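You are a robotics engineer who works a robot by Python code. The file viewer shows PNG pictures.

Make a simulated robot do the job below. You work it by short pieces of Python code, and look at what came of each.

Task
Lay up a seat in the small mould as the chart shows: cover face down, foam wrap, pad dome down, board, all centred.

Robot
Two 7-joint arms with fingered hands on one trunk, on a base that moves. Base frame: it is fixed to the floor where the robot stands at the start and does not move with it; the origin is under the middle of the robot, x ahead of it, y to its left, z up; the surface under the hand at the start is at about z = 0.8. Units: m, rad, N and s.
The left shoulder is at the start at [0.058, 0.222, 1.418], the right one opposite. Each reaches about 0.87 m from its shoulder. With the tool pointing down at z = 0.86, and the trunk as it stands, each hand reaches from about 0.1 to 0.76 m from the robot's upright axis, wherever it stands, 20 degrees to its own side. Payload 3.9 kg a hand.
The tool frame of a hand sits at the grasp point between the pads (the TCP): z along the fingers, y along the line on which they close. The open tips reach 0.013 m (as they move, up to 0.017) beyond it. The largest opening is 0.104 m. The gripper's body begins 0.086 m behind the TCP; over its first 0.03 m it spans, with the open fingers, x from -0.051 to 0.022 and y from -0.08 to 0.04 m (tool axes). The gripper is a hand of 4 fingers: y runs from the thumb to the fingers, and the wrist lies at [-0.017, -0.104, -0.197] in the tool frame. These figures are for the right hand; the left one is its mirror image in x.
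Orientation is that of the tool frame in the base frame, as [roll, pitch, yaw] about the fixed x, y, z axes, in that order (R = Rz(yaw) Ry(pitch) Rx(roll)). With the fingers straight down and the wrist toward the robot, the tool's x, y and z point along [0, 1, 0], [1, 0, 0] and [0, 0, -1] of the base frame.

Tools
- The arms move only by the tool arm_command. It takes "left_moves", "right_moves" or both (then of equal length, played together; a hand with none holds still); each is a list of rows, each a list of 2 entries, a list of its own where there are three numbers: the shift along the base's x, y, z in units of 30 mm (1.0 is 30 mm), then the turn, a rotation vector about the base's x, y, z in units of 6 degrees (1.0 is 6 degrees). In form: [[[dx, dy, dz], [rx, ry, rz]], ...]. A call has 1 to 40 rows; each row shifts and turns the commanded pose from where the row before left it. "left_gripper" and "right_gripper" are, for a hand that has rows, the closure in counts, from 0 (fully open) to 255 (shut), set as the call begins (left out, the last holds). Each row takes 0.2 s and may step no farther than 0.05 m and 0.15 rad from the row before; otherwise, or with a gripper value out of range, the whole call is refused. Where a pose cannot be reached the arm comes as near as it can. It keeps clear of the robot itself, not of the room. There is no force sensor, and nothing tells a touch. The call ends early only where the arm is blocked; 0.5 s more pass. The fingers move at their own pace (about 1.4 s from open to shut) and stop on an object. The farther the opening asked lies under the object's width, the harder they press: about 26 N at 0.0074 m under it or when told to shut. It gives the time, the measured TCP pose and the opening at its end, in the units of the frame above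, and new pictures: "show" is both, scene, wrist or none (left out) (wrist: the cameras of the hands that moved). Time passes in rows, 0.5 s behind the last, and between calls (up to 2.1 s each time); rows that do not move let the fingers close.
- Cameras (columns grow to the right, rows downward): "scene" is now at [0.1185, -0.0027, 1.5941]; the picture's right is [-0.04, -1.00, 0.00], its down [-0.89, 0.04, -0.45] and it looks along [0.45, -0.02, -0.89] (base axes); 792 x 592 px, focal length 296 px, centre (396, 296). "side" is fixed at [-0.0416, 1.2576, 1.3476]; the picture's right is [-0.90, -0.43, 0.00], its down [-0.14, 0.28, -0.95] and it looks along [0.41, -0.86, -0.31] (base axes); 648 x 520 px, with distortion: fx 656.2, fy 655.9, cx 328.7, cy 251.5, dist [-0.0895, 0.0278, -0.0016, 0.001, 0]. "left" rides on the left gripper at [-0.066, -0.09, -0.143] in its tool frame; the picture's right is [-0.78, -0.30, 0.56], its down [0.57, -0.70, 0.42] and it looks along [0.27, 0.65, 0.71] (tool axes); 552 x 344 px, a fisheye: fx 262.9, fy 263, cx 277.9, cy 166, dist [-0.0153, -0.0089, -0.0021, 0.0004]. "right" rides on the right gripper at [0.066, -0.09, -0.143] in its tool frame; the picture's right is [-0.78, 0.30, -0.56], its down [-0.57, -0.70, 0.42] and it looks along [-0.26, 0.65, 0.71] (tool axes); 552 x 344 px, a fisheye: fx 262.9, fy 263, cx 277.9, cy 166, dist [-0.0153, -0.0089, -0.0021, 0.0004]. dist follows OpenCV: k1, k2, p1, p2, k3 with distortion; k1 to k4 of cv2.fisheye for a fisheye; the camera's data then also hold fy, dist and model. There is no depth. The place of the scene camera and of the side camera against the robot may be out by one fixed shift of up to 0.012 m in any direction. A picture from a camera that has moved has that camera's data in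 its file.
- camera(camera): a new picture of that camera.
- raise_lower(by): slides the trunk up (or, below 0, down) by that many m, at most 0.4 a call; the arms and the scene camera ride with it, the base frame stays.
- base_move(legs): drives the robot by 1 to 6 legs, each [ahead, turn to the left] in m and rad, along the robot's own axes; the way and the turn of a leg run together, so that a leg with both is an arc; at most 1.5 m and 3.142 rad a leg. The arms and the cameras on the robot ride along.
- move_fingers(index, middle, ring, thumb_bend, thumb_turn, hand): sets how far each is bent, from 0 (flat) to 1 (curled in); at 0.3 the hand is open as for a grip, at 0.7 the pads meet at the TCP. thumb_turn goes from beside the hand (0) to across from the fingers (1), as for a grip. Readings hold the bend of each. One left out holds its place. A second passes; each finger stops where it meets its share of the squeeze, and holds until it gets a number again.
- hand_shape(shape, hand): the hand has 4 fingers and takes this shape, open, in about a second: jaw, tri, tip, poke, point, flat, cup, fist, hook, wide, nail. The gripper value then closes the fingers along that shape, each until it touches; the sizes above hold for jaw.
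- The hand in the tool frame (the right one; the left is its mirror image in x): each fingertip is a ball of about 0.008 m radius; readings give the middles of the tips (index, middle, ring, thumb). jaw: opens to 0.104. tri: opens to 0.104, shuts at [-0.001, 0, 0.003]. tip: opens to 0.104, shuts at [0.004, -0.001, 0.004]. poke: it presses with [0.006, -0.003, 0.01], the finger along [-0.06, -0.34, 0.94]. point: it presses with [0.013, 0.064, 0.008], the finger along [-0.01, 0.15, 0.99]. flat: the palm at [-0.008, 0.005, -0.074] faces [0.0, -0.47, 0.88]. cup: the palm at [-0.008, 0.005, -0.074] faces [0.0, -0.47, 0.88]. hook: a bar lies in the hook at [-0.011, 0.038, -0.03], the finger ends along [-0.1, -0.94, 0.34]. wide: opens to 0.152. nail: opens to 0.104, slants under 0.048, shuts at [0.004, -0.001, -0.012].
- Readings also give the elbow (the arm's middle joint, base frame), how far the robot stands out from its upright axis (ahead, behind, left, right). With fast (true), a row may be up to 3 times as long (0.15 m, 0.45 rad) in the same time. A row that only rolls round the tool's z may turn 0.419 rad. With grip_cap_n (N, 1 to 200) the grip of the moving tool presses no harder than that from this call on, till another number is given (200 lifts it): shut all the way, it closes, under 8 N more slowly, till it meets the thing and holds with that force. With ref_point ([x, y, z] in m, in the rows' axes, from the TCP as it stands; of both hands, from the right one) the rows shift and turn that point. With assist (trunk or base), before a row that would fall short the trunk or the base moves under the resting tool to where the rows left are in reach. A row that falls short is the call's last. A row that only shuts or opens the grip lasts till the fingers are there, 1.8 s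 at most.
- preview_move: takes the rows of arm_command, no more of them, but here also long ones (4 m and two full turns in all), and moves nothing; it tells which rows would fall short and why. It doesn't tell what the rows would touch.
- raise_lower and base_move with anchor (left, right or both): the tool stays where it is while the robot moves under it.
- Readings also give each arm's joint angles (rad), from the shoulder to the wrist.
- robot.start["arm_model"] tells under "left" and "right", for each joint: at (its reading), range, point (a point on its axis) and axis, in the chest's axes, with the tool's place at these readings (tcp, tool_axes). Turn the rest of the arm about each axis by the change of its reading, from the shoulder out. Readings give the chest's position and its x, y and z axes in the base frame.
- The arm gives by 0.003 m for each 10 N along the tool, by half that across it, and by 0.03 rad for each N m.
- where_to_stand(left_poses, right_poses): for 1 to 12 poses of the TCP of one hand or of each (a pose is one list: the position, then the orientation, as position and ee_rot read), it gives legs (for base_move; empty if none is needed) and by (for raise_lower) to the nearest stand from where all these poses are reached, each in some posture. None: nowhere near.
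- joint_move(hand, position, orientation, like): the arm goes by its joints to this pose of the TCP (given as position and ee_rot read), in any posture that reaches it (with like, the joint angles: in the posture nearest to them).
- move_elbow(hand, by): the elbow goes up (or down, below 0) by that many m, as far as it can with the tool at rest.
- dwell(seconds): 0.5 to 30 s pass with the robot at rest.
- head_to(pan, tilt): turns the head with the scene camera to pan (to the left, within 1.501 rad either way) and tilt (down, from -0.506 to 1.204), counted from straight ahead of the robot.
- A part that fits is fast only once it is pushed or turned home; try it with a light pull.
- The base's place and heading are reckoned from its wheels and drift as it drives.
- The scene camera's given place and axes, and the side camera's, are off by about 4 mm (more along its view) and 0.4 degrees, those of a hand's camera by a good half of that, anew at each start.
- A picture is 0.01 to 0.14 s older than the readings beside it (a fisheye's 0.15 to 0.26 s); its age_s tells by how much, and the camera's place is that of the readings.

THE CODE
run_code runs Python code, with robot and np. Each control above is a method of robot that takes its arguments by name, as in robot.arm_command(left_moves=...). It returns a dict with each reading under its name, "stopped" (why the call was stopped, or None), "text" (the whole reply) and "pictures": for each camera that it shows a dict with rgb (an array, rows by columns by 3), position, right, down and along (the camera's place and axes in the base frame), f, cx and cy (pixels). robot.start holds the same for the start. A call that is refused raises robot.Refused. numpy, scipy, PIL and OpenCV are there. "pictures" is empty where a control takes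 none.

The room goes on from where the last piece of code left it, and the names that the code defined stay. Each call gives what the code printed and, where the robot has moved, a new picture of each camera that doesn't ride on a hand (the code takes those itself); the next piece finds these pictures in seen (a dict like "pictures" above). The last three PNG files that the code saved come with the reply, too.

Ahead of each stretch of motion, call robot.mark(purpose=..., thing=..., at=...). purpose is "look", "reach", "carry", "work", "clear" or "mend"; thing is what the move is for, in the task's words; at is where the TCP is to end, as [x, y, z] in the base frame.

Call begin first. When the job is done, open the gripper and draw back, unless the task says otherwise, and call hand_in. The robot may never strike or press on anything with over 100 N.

Request:
begin()

```text
The code runs in /workdir/runs/start0.
time_s: 0.0
left_position: [0.3704, 0.3016, 1.0635]
left_ee_rot: [3.141, 0.0, 1.57]
left_grip_width: 0.1035
left_shape: jaw
left_bend: [0.3, 0.3, 0.3, 0.3, 0.98]
left_fingertips: [[-0.0119, 0.0579, 0.0032], [0.0113, 0.0604, 0.004], [0.035, 0.06, 0.0004], [-0.0002, -0.0597, 0.0007]]
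left_joint angles: [-0.609, 0.606, -0.091, 2.508, 0.248, -1.154, 0.41]
left_elbow: [-0.0764, 0.3754, 1.2085]
right_position: [0.5051, -0.4498, 1.0392]
right_ee_rot: [-3.141, 0.001, 1.571]
right_grip_width: 0.1035
right_shape: jaw
right_bend: [0.3, 0.3, 0.3, 0.3, 0.98]
right_fingertips: [[0.0124, 0.0587, 0.0031], [-0.0109, 0.0602, 0.0037], [-0.0352, 0.0591, -0.0002], [0.0001, -0.0601, 0.0024]]
right_joint angles: [-0.058, 0.414, 0.276, 1.883, 0.527, -1.272, -0.136]
right_elbow: [0.0805, -0.3475, 1.1508]
trunk travel left (down, up): [-0.867, 0.073]
robot x, y, heading: [-0.0001, 0.0005, -0.0]
stands out: [0.582, 0.235, 0.448, 0.504]
chest position: [0.0006, -0.0009, 1.4134]
chest axes: [[1.0, 0.0, -0.0001], [0.0, 1.0, 0.0], [0.0001, 0.0, 1.0]]
head pan, tilt: [-0.038, 1.108]
at 0 s; pictures: scene, side
```

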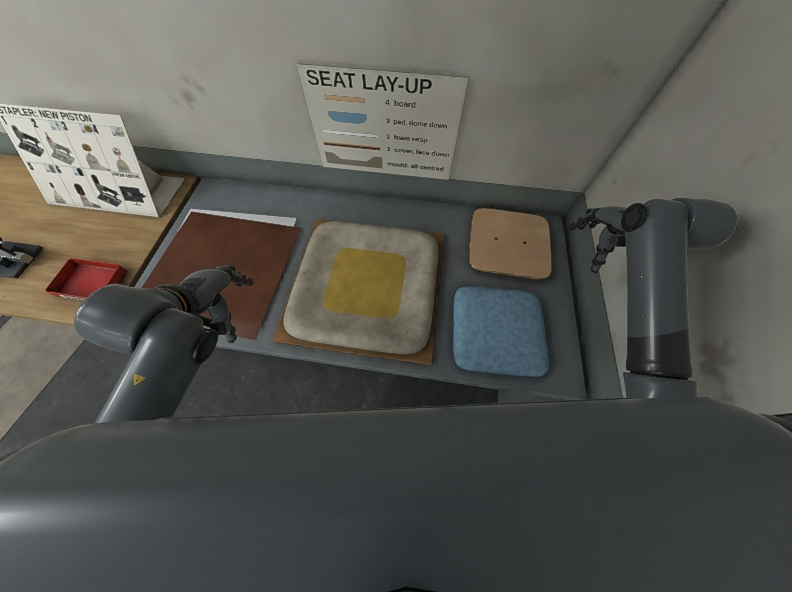

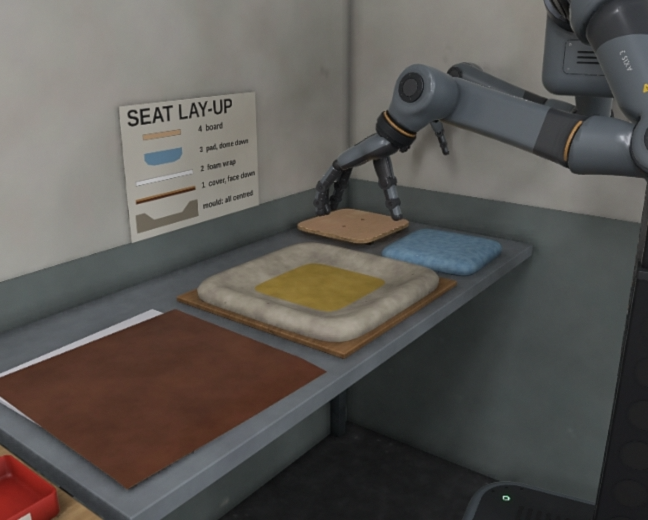

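```python
from PIL import Image
import cv2, json
print(robot.start.keys())
for k,v in robot.start['pictures'].items():
    print(k,{a:(b if a!='rgb' else b.shape) for a,b in v.items()})
print(robot.start['arm_model'])
P0=robot.start['pictures']
def crop(p,box,s,name):
    im=Image.fromarray(p['rgb'] if isinstance(p,dict) else p).crop(box)
    im=im.resize((int(im.width*s),int(im.height*s)),Image.BICUBIC); im.save(name)
crop(P0['scene'],(120,170,360,380),5,'a.png')
crop(P0['scene'],(260,170,600,410),4,'b.png')
crop(P0['side'],(0,180,560,520),2.5,'c.png')
```

```text
dict_keys(['stopped', 'text', 'time_s', 'left_position', 'left_ee_rot', 'left_grip_width', 'left_shape', 'left_bend', 'left_fingertips', 'left_joint angles', 'left_elbow', 'right_position', 'right_ee_rot', 'right_grip_width', 'right_shape', 'right_bend', 'right_fingertips', 'right_joint angles', 'right_elbow', 'trunk travel left (down, up)', 'robot x, y, heading', 'stands out', 'chest position', 'chest axes', 'head pan, tilt', 'pictures', 'arm_model'])
scene {'position': array([ 0.1185, -0.0027,  1.5941]), 'right': array([-0.0392, -0.9992,  0.    ]), 'down': array([-0.8941,  0.035 , -0.4465]), 'along': array([ 0.4461, -0.0175, -0.8948]), 'f': 295.8, 'cx': 396.0, 'cy': 296.0, 'age_s': 0.085, 'rgb': (592, 792, 3)}
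right {'position': array([ 0.4126, -0.3822,  1.1828]), 'right': array([ 0.2962, -0.7762,  0.5566]), 'down': array([-0.7013, -0.5724, -0.425 ]), 'along': array([ 0.6485, -0.2644, -0.7138]), 'f': 262.9, 'cx': 277.9, 'cy': 166.0, 'fy': 263.0, 'dist': array([-0.0153, -0.0089, -0.0021,  0.0004]), 'model': 'fisheye', 'age_s': 0.211, 'rgb': (344, 552, 3)}
left {'position': array([0.2802, 0.2351, 1.2082]), 'right': array([-0.2956, -0.7769, -0.5559]), 'down': array([-0.7024,  0.5712, -0.4246]), 'along': array([ 0.6475,  0.265 , -0.7146]), 'f': 262.9, 'cx': 277.9, 'cy': 166.0, 'fy': 263.0, 'dist': array([-0.0153, -0.0089, -0.0021,  0.0004]), 'model': 'fisheye', 'age_s': 0.252, 'rgb': (344, 552, 3)}
side {'position': array([-0.0416,  1.2576,  1.3476]), 'right': array([-0.9013, -0.4332,  0.    ]), 'down': array([-0.1353,  0.2816, -0.95  ]), 'along': array([ 0.4116, -0.8562, -0.3124]), 'f': 656.2, 'cx': 328.7, 'cy': 251.5, 'fy': 655.9, 'dist': array([-0.0895,  0.0278, -0.0016,  0.001 ,  0.    ]), 'model': 'radial', 'age_s': 0.083, 'rgb': (520, 648, 3)}
{'left': {'at': [-0.60929, 0.60598, -0.09128, 2.50856, 0.24714, -1.15296, 0.40945], 'range': [[-1.15192, 2.96706], [-0.40143, 2.56563], [-2.56563, 2.56563], [0.03491, 2.51327], [-2.86234, 2.86234], [-2.00713, 2.00713], [-3.00197, 3.00197]], 'point': [[0.0699, 0.1536, 0.0001], [0.0581, 0.222, 0.0036], [0.0108, 0.267, -0.0535], [-0.0758, 0.3747, -0.2043], [0.0335, 0.3464, -0.2104], [0.2648, 0.3186, -0.1538], [0.2979, 0.3186, -0.1977]], 'axis': [[0.0, -0.9553, -0.2955], [0.8201, 0.1691, -0.5467], [0.5457, -0.5188, 0.6581], [-0.2463, -0.8499, -0.4657], [-0.9138, 0.3638, -0.1806], [-0.3179, -0.9174, -0.2396], [-0.6019, 0.0, 0.7986]], 'slides': [False, False, False, False, False, False, False], 'tcp': [0.3693, 0.3018, -0.3503], 'tool_axes':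 [[0.0, 1.0, 0.0], [1.0, 0.0, 0.0001], [0.0001, 0.0, -1.0]]}, 'right': {'at': [-0.0569, 0.41347, 0.27576, 1.88373, 0.52639, -1.27304, -0.13544], 'range': [[-1.15192, 2.96706], [-0.40143, 2.56563], [-2.56563, 2.56563], [0.03491, 2.51327], [-2.86234, 2.86234], [-2.00713, 2.00713], [-3.00197, 3.00197]], 'point': [[0.0699, -0.1535, 0.0001], [0.0687, -0.223, 0.0001], [0.0638, -0.2578, -0.0792], [0.081, -0.347, -0.2625], [0.19, -0.3749, -0.2513], [0.3996, -0.4658, -0.1785], [0.4327, -0.4658, -0.2224]], 'axis': [[0.0, -0.9553, 0.2955], [-0.9984, 0.0168, 0.0543], [-0.0565, -0.4014, -0.9142], [-0.2657, -0.8766, 0.4013], [0.933, -0.1291, 0.3358], [-0.1078, -0.9908, -0.0812], [0.6019, 0.0, -0.7986]], 'slides': [False, False, False, False, False, False, False], 'tcp': [0.5041, -0.449, -0.375], 'tool_axes': [[0.0, 1.0, -0.0001], [1.0, 0.0, 0.0001], [0.0001, -0.0001, -1.0]]}}
at 0 s; pictures: a.png, b.png, c.png
```

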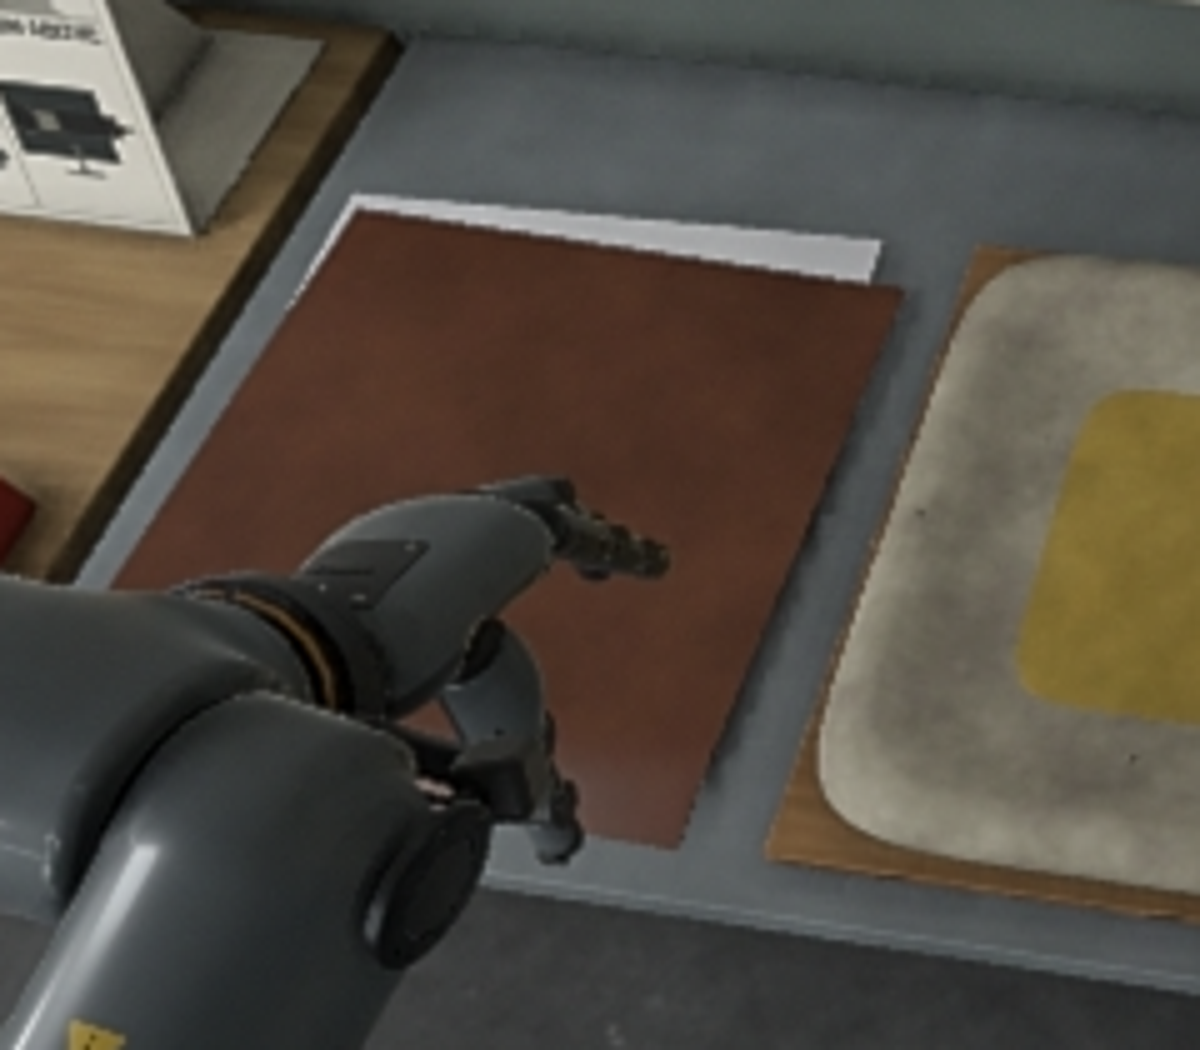

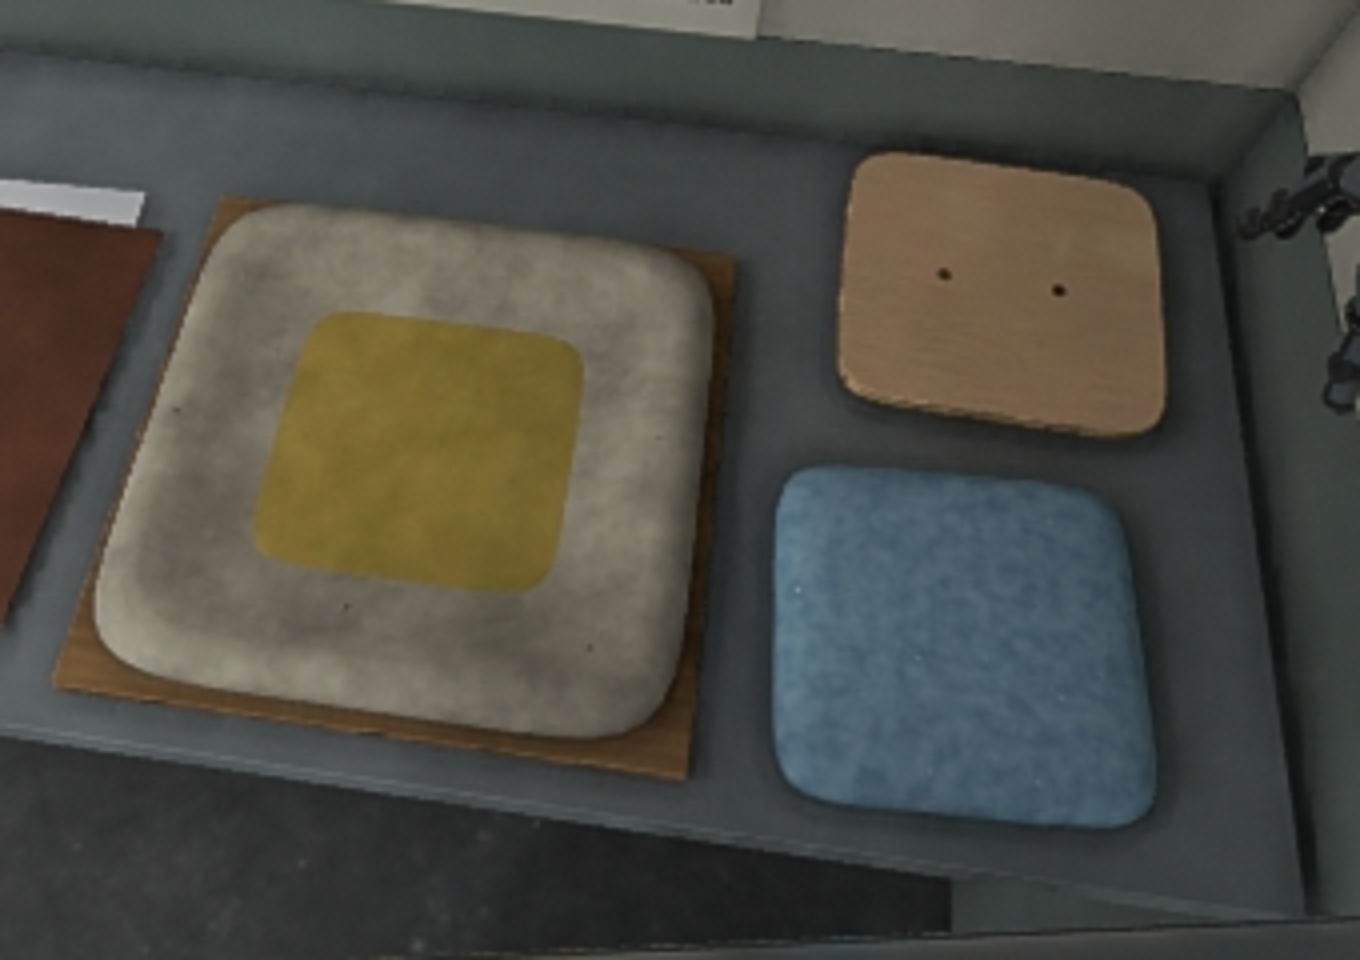

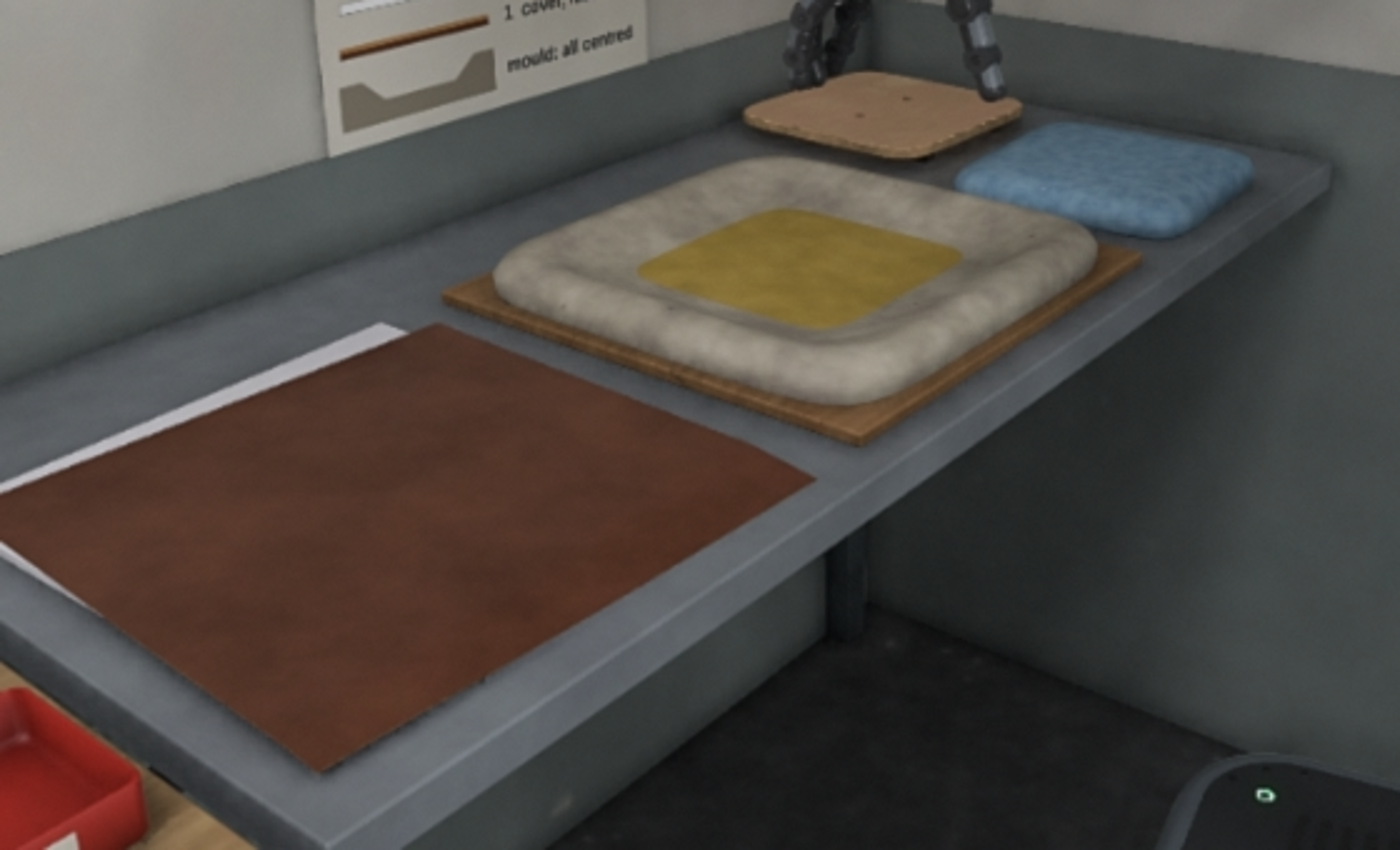

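```python
im1=Image.fromarray(P0['scene']['rgb']).crop((290,55,480,190)).resize((950,675),Image.BICUBIC)
im2=Image.fromarray(P0['side']['rgb']).crop((110,85,270,250)).resize((800,825),Image.BICUBIC)
W=Image.new('RGB',(1750,825));W.paste(im1,(0,0));W.paste(im2,(950,0));W.save('a.png')
crop(P0['left'],(0,0,552,344),2.5,'b.png')
crop(P0['right'],(0,0,552,344),2.5,'c.png')
```

```text
at 0 s; pictures: a.png, b.png, c.png
```

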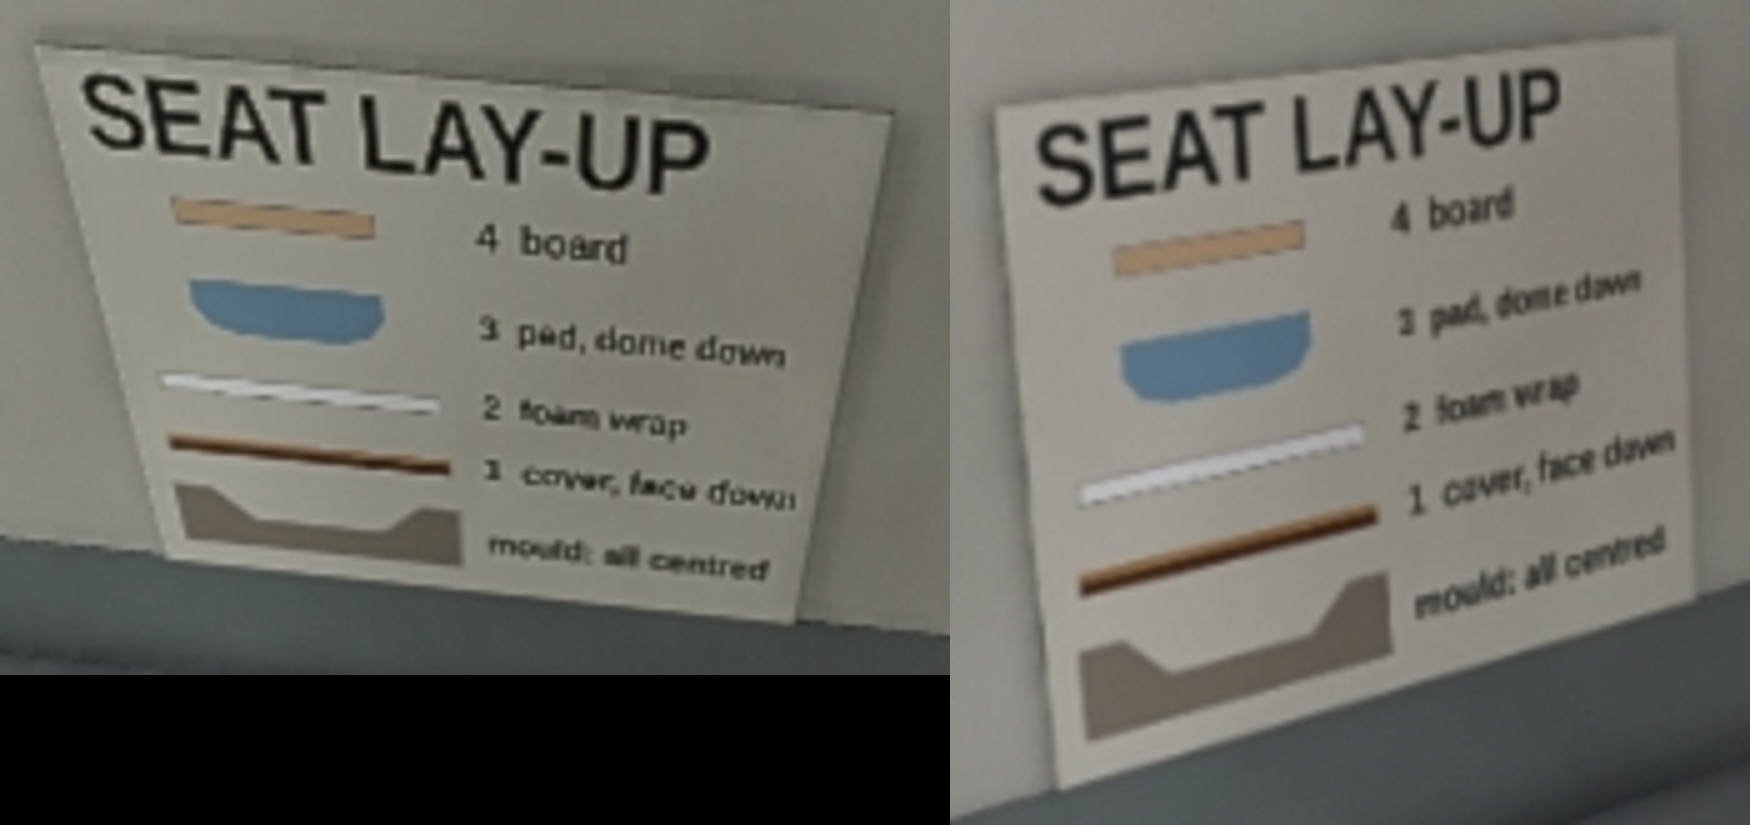

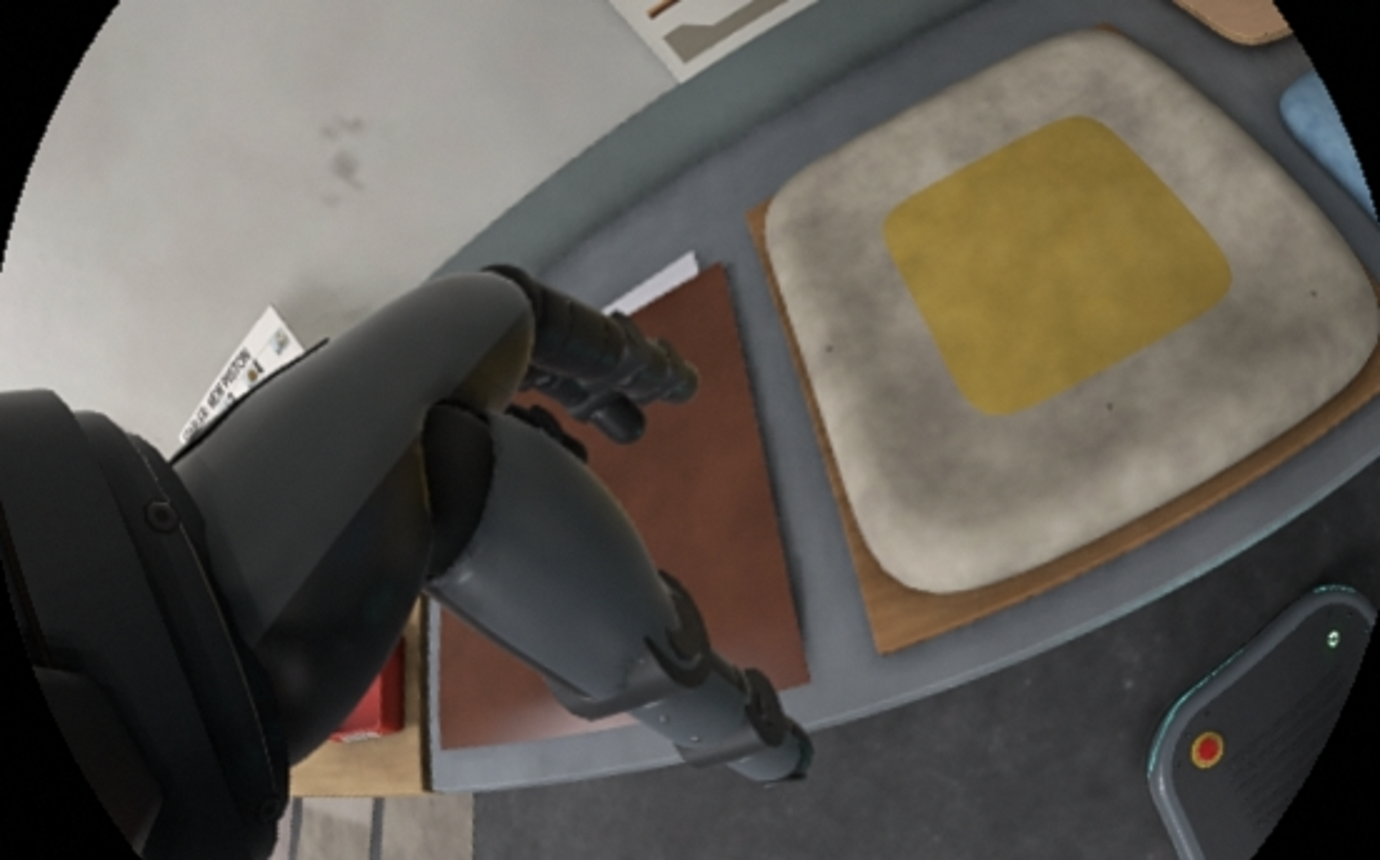

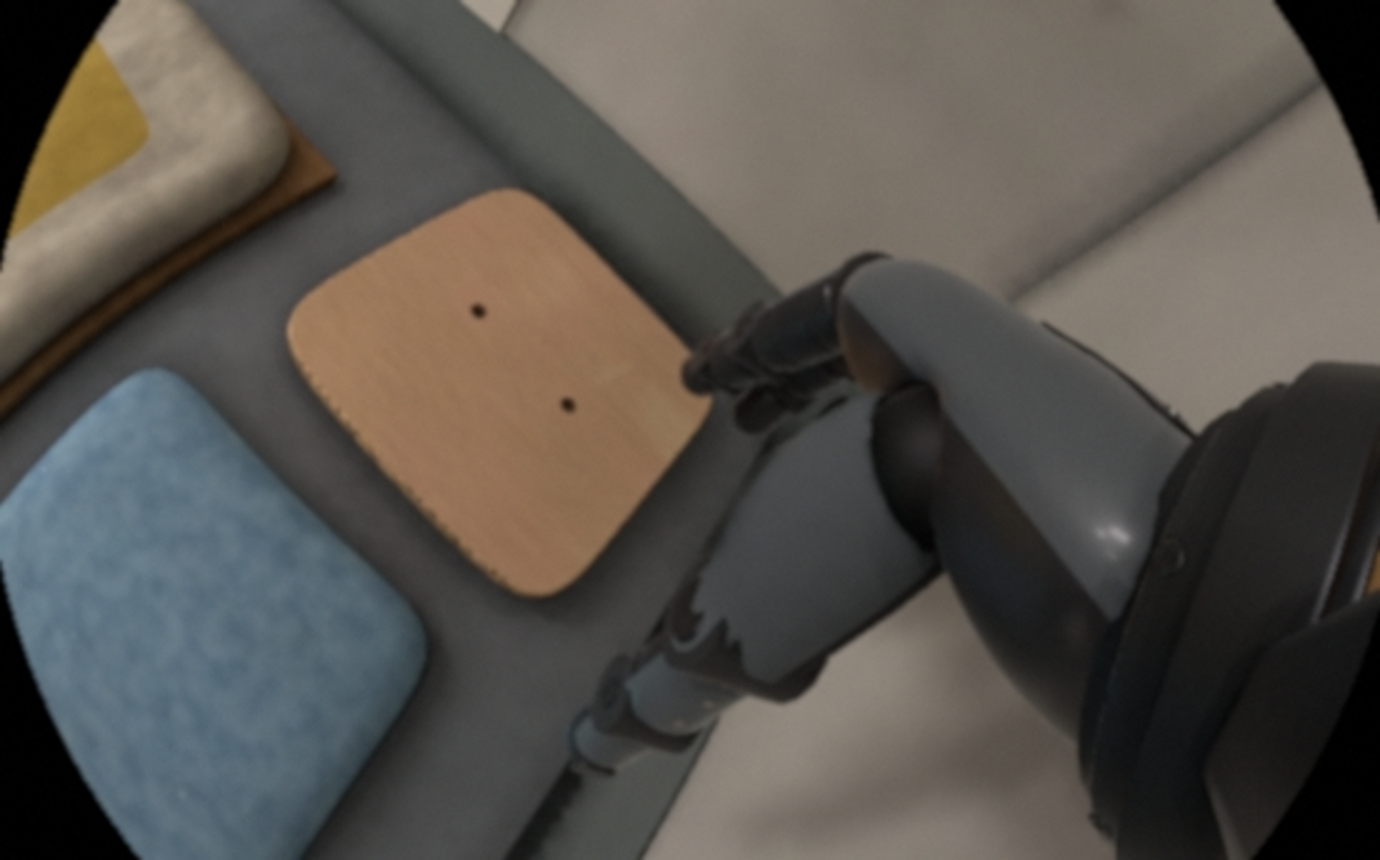

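```python
from scipy.spatial.transform import Rotation as Rot
from scipy.optimize import least_squares
np.set_printoptions(precision=4,suppress=True,linewidth=150)
def Rc(p): return np.array([p['right'],p['down'],p['along']])
def proj(p,X):
    X=np.atleast_2d(np.array(X,float)); c=(X-p['position'])@Rc(p).T
    fx=p['f'];fy=p.get('fy',fx); m=p.get('model')
    if m=='fisheye':
        r=np.hypot(c[:,0],c[:,1]); th=np.arctan2(r,c[:,2]); k=p['dist']
        td=th*(1+k[0]*th**2+k[1]*th**4+k[2]*th**6+k[3]*th**8)
        x=c[:,0]/np.maximum(r,1e-9)*td;y=c[:,1]/np.maximum(r,1e-9)*td
    else:
        x=c[:,0]/c[:,2];y=c[:,1]/c[:,2]
        if m=='radial':
            k1,k2,p1,p2,k3=p['dist'];r2=x*x+y*y;d=1+k1*r2+k2*r2**2+k3*r2**3
            x,y=x*d+2*p1*x*y+p2*(r2+2*x*x),y*d+p1*(r2+2*y*y)+2*p2*x*y
    return np.stack([fx*x+p['cx'],fy*y+p['cy']],1)
def ray(p,uv):
    fx=p['f'];fy=p.get('fy',fx); m=p.get('model')
    x=(uv[0]-p['cx'])/fx;y=(uv[1]-p['cy'])/fy
    if m=='fisheye':
        td=np.hypot(x,y);k=p['dist'];th=td
        for i in range(20): th=td/(1+k[0]*th**2+k[1]*th**4+k[2]*th**6+k[3]*th**8)
        d=np.array([x/td*np.sin(th),y/td*np.sin(th),np.cos(th)])
    else:
        if m=='radial':
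            K=np.array([[fx,0,p['cx']],[0,fy,p['cy']],[0,0,1]])
            x,y=cv2.undistortPoints(np.array([[uv]],float),K,np.array(p['dist']))[0,0]
        d=np.array([x,y,1.]);d/=np.linalg.norm(d)
    return Rc(p).T@d
def onz(p,uv,z):
    d=ray(p,uv);return p['position']+d*(z-p['position'][2])/d[2]
def tri(obs):
    A=np.zeros((3,3));b=np.zeros(3)
    for p,uv in obs:
        d=ray(p,uv);M=np.eye(3)-np.outer(d,d);A+=M;b+=M@p['position']
    X=np.linalg.solve(A,b)
    r=least_squares(lambda X:np.concatenate([proj(p,X)[0]-uv for p,uv in obs]),X)
    return r.x,r.fun
S=P0['scene'];D=P0['side'];L=P0['left'];R_=P0['right']
sa=lambda x,y:(S,np.array([120+x/5,170+y/5]))
sb=lambda x,y:(S,np.array([260+x/4,170+y/4]))
dc=lambda x,y:(D,np.array([x/2.5,180+y/2.5]))
lc=lambda x,y:(L,np.array([x/2.5,y/2.5]))
rc=lambda x,y:(R_,np.array([x/2.5,y/2.5]))
pts={'cover FR':[sa(904,288),dc(438,323),lc(722,263)],
'cover NR':[sa(681,849),dc(817,479),lc(809,682)],
'cover NL':[dc(322,771),lc(441,749)],
'wrap FR':[sa(881,241),dc(382,322),lc(694,252)],
'base NL':[sb(54,685),dc(860,438),lc(880,652)],
'base FL':[sb(220,198),dc(443,293),lc(746,213)],
'base NR':[sb(688,776),dc(1143,253)],
'base FR':[sb(737,257),rc(337,175)],
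'hole1':[sb(944,274),dc(859,116),rc(478,311)],
'hole2':[sb(1059,290),dc(907,98),rc(568,405)],
'table NL':[dc(330,846),lc(432,790)],
}
for k,v in pts.items():
    print(k,*tri(v))
```

```text
cover FR [0.7686 0.2915 0.8209] [-1.5362  0.0582  0.1885  0.626   0.6102 -1.2351]
cover NR [0.389  0.3767 0.8138] [-2.0972 -0.1639 -1.943  -0.6377  2.5805  0.8523]
cover NL [0.4765 0.7604 0.8136] [-0.4926 -0.4039  0.8204  0.9416]
wrap FR [0.8106 0.3104 0.8208] [-1.2341 -0.2396  0.3563  0.7195  0.3451 -1.0979]
base NL [0.3812 0.3247 0.8219] [-1.8726 -0.5297 -2.0246 -0.4782  2.4517  0.9806]
base FL [0.7995 0.2452 0.8253] [-1.2053 -0.4759  0.0849  0.3258  0.8064 -0.499 ]
base NR [ 0.2962 -0.104   0.8265] [ 0.3106  1.4734 -1.2719 -0.3751]
base FR [ 0.7235 -0.1841  0.8196] [-0.0034  0.0747  0.0289 -0.0322]
hole1 [ 0.6816 -0.3414  0.8434] [ 0.7405  0.1273 -0.2103  0.2404 -0.2077 -0.2258]
hole2 [ 0.6597 -0.4247  0.8472] [ 0.4137  0.2351 -0.44   -0.138  -0.1744  0.0189]
table NL [0.441  0.796  0.8075] [-0.5243 -0.393   0.8804  1.0703]
at 0 s; pictures: none, as the robot has not moved
```

```python
def adj(p,v):
    q=dict(p);Rm=Rot.from_rotvec(v[3:6]).as_matrix()
    q['position']=p['position']+v[:3]
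    for a in('right','down','along'): q[a]=Rm@p[a]
    return q
cams=[S,D,L,R_];names=list(pts)
def idx(p): return [i for i,c in enumerate(cams) if c is p][0]
X0=np.array([tri(pts[k])[0] for k in names])
def res(x):
    cv=x[:24].reshape(4,6);X=x[24:].reshape(-1,3);r=[]
    cs=[adj(c,v) for c,v in zip(cams,cv)]
    for k,Xk in zip(names,X):
        for p,uv in pts[k]: r+=list((proj(cs[idx(p)],Xk)[0]-uv+0.5)/0.5)
    for i,v in enumerate(cv):
        r+=list(v[:3]/(0.007 if i<2 else 0.0025))+list(v[3:]/(0.007 if i<2 else 0.005))
    b=[X[names.index('base '+s)] for s in('NL','FL','FR','NR')]
    r+=[(b[i][2]-b[0][2])/0.0005 for i in (1,2,3)]
    r+=[(X[names.index('hole1')][2]-X[names.index('hole2')][2])/0.0005]
    r+=list((b[0]+b[2]-b[1]-b[3])[:2]/0.0005)+[(b[1]-b[0])@(b[3]-b[0])/0.0003]
    return np.array(r)
sol=least_squares(res,np.r_[np.zeros(24),X0.ravel()])
cv=sol.x[:24].reshape(4,6);X=sol.x[24:].reshape(-1,3)
print(cv,np.abs(sol.fun).max())
for k,x in zip(names,X):print(k,x)
S1,D1,L1,R1=[adj(c,v) for c,v in zip(cams,cv)]
b=np.array([X[names.index('base '+s)] for s in('NL','FL','FR','NR')])
MC=b.mean(0);e=(b[1]-b[0]+b[2]-b[3]);TH=np.arctan2(e[1],e[0]);print(MC,np.degrees(TH),np.linalg.norm(b[1]-b[0]),np.linalg.norm(b[3]-b[0]))
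U=np.array([np.cos(TH),np.sin(TH),0]);V=np.array([-np.sin(TH),np.cos(TH),0]);Z=np.array([0,0,1.])
def W_(u,v,z): return np.array([MC[0],MC[1],0])+u*U+v*V+z*Z
def T_(X): X=np.array(X);d=X-MC;return np.array([d@U,d@V,X[2]])
for k,x in zip(names,X):print(k,T_(x))
def top(p,z,u0,u1,v0,v1,res=0.001,grid=0.05):
    us=np.arange(u1,u0,-res);vs=np.arange(v1,v0,-res)
    uu,vv=np.meshgrid(us,vs,indexing='ij')
    Xs=np.array([MC[0],MC[1],z])+uu.reshape(-1,1)*U+vv.reshape(-1,1)*V
    uv=proj(p,Xs).astype(np.float32).reshape(len(us),len(vs),2)
    im=cv2.remap(p['rgb'],uv[...,0],uv[...,1],cv2.INTER_CUBIC)
    im=np.clip(im.astype(float)*1.35,0,255).astype(np.uint8)
    if grid:
        o=im.copy()
        for u in np.arange(np.ceil(u0/grid)*grid,u1,grid):
            y=int(round((u1-u)/res));cv2.line(o,(0,y),(im.shape[1],y),(0,255,0),1);cv2.putText(im,'%.2f'%u,(2,y-2),0,0.4,(255,255,0),1)
        for v in np.arange(np.ceil(v0/grid)*grid,v1,grid):
            x=int(round((v1-v)/res));cv2.line(o,(x,0),(x,im.shape[0]),(0,255,0),1);cv2.putText(im,'%.2f'%v,(x+2,12),0,0.4,(255,255,0),1)
        im=(im*0.75+o*0.25).astype(np.uint8)
    return im
def save(im,n): Image.fromarray(im).save(n)
save(top(S1,0.815,-0.32,0.42,-0.62,0.78,0.0008),'a.png')
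save(top(D1,0.815,-0.32,0.42,-0.62,0.78,0.0008),'b.png')
```

```text
[[ 0.0021  0.0029  0.0018  0.0031  0.0027 -0.0012]
 [ 0.0057 -0.0008 -0.0005  0.0081  0.0037  0.0044]
 [-0.0011  0.0004 -0.0009 -0.      0.0018  0.0023]
 [ 0.0001 -0.0006  0.0007 -0.0003 -0.001  -0.0009]] 1.1588412000680985
cover FR [0.7791 0.2973 0.8107]
cover NR [0.3935 0.3833 0.8057]
cover NL [0.4798 0.7687 0.8101]
wrap FR [0.8212 0.3165 0.8109]
base NL [0.3856 0.3304 0.8138]
base FL [0.8114 0.25   0.8139]
base NR [ 0.3044 -0.0993  0.8138]
base FR [ 0.7301 -0.1797  0.8137]
hole1 [ 0.6951 -0.3397  0.8282]
hole2 [ 0.6751 -0.4275  0.8283]
table NL [0.4441 0.8041 0.8046]
[0.5579 0.0754 0.8138] -10.7015341468776 0.4333258052623179 0.437310518538064
cover FR [0.1762 0.2591 0.8107]
cover NR [-0.2188  0.2721  0.8057]
cover NL [-0.2055  0.6668  0.8101]
wrap FR [0.214  0.2859 0.8109]
base NL [-0.2166  0.2187  0.8138]
base FL [0.2167 0.2187 0.8139]
base NR [-0.2167 -0.2187  0.8138]
base FR [ 0.2166 -0.2187  0.8137]
hole1 [ 0.2119 -0.3823  0.8282]
hole2 [ 0.2086 -0.4723  0.8283]
table NL [-0.2471  0.695   0.8046]
at 0 s; pictures: a.png, b.png
```

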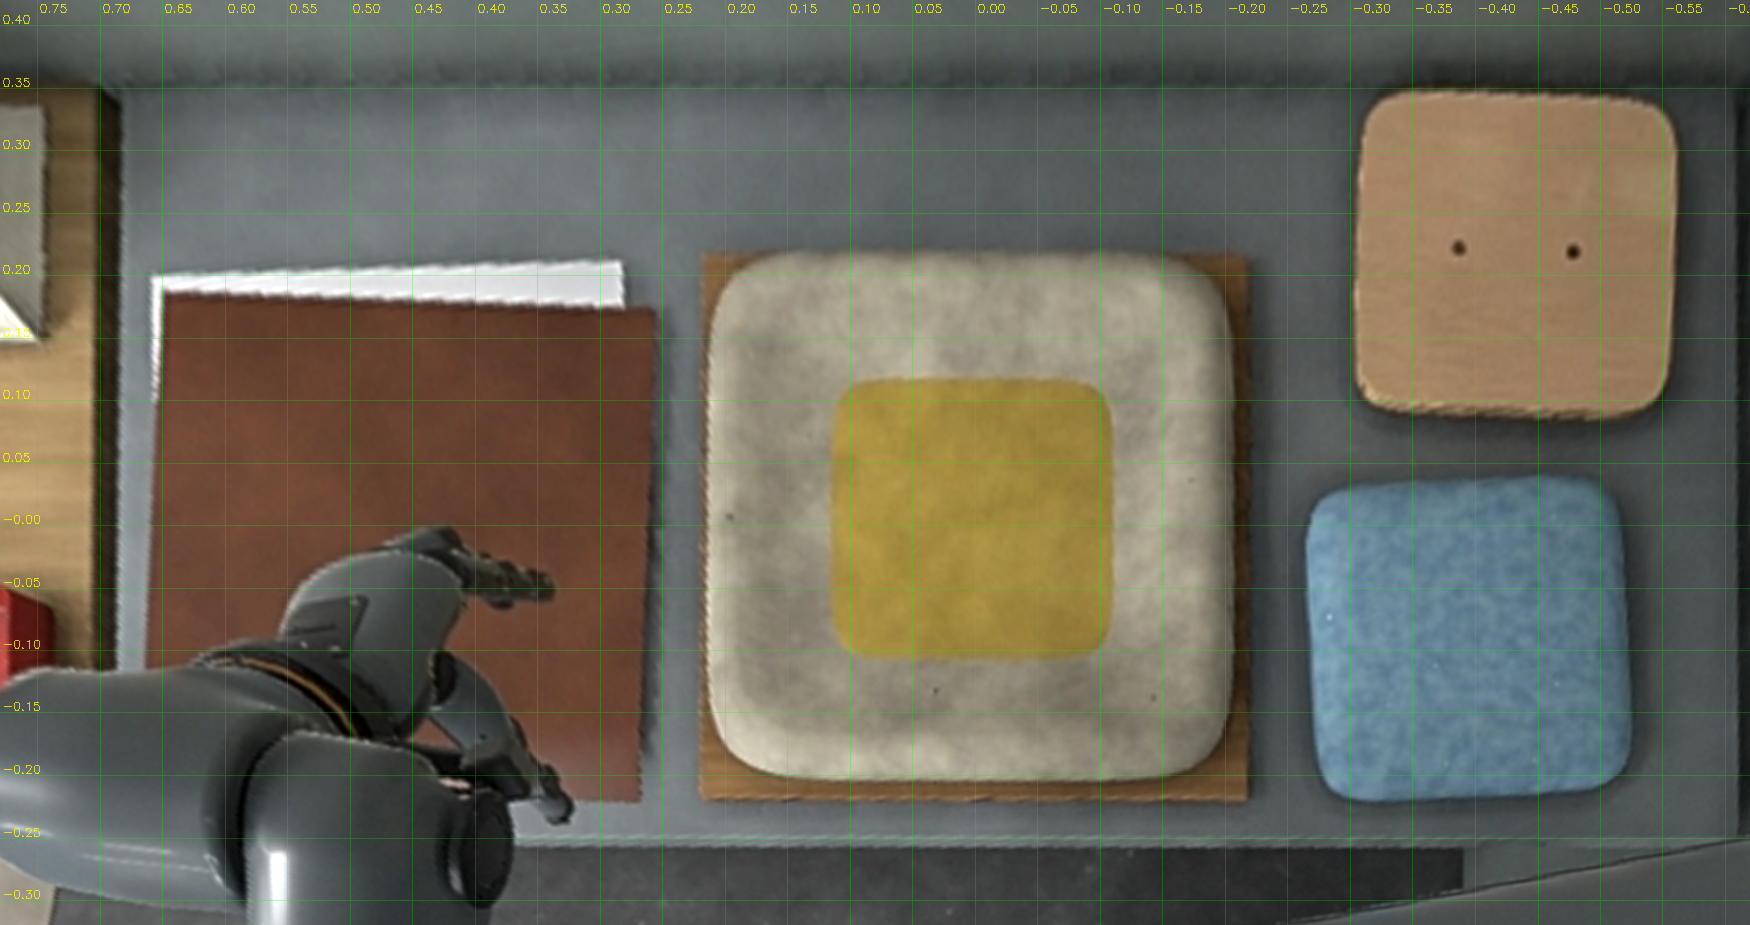

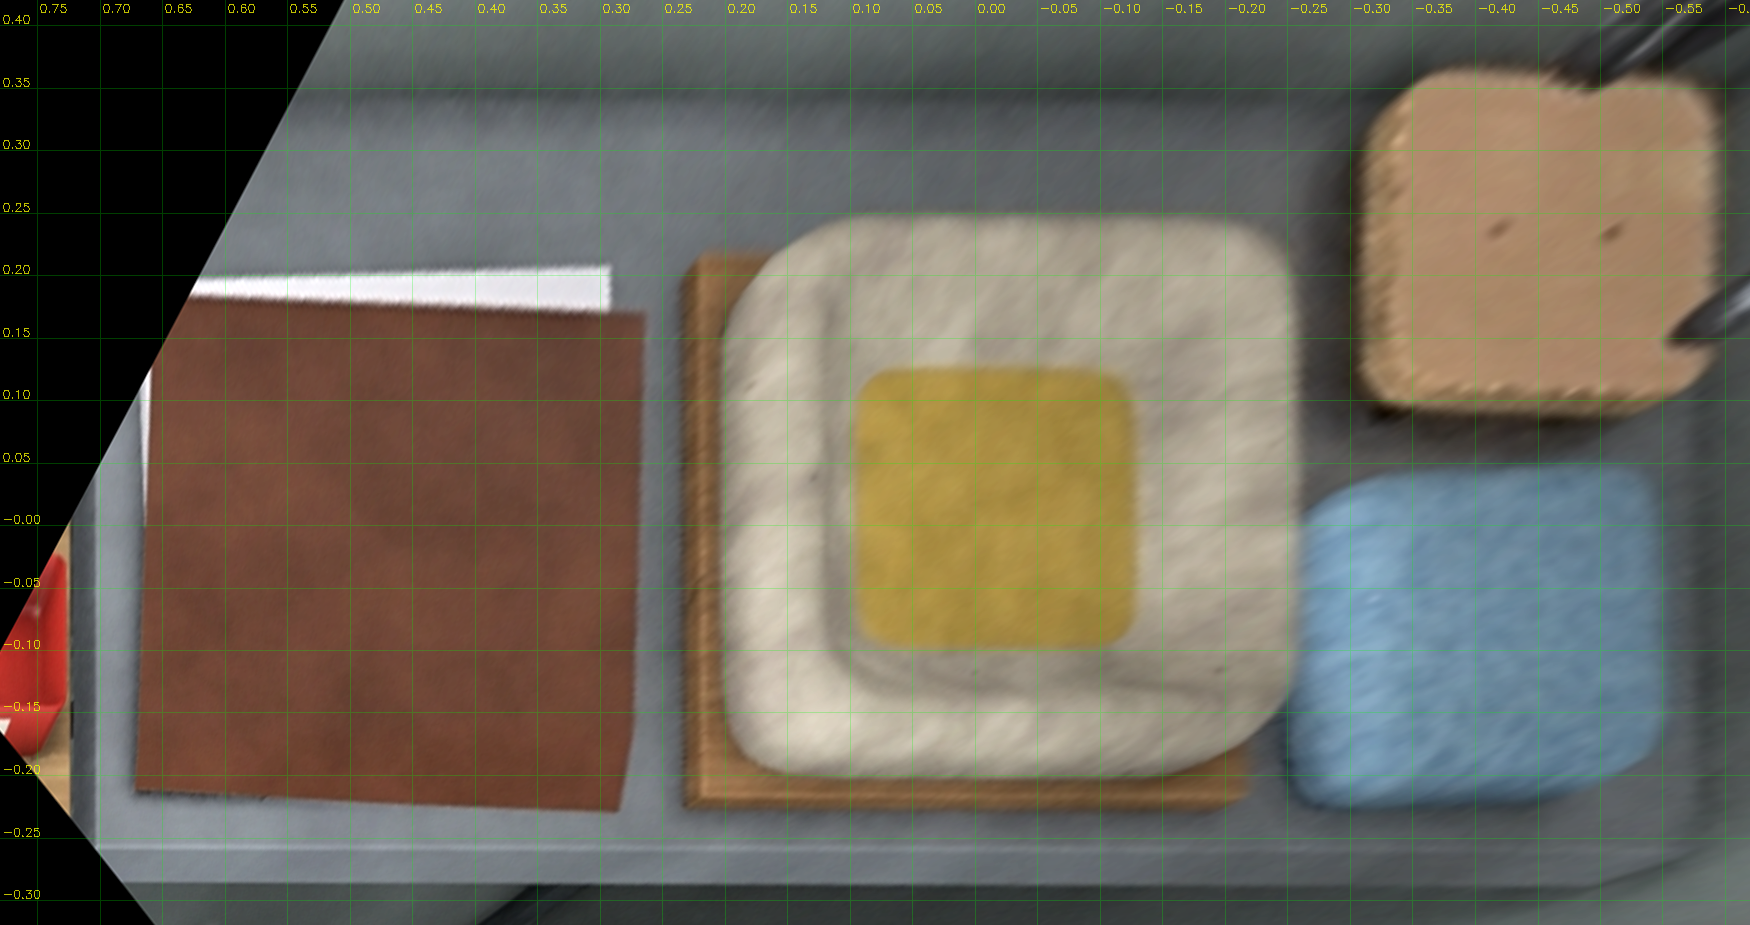

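```python
ps=[robot.camera(camera='side') for i in range(6)]
print(ps[0].keys())
ims=[p['pictures']['side']['rgb'].astype(float) for p in ps]
print(np.abs(ims[0]-ims[1]).mean())
av=np.mean(ims,0)
def enh(a,g=1.5): return np.clip(a*g,0,255).astype(np.uint8)
crop(enh(av),(285,195,535,300),7,'a.png')
crop(enh(av),(0,290,360,520),4.5,'b.png')
crop(enh(R_['rgb']),(0,50,300,344),4,'c.png')
```

```text
dict_keys(['stopped', 'text', 'taken', 'pictures'])
0.7980887939221273
at 0 s; pictures: a.png, b.png, c.png
```

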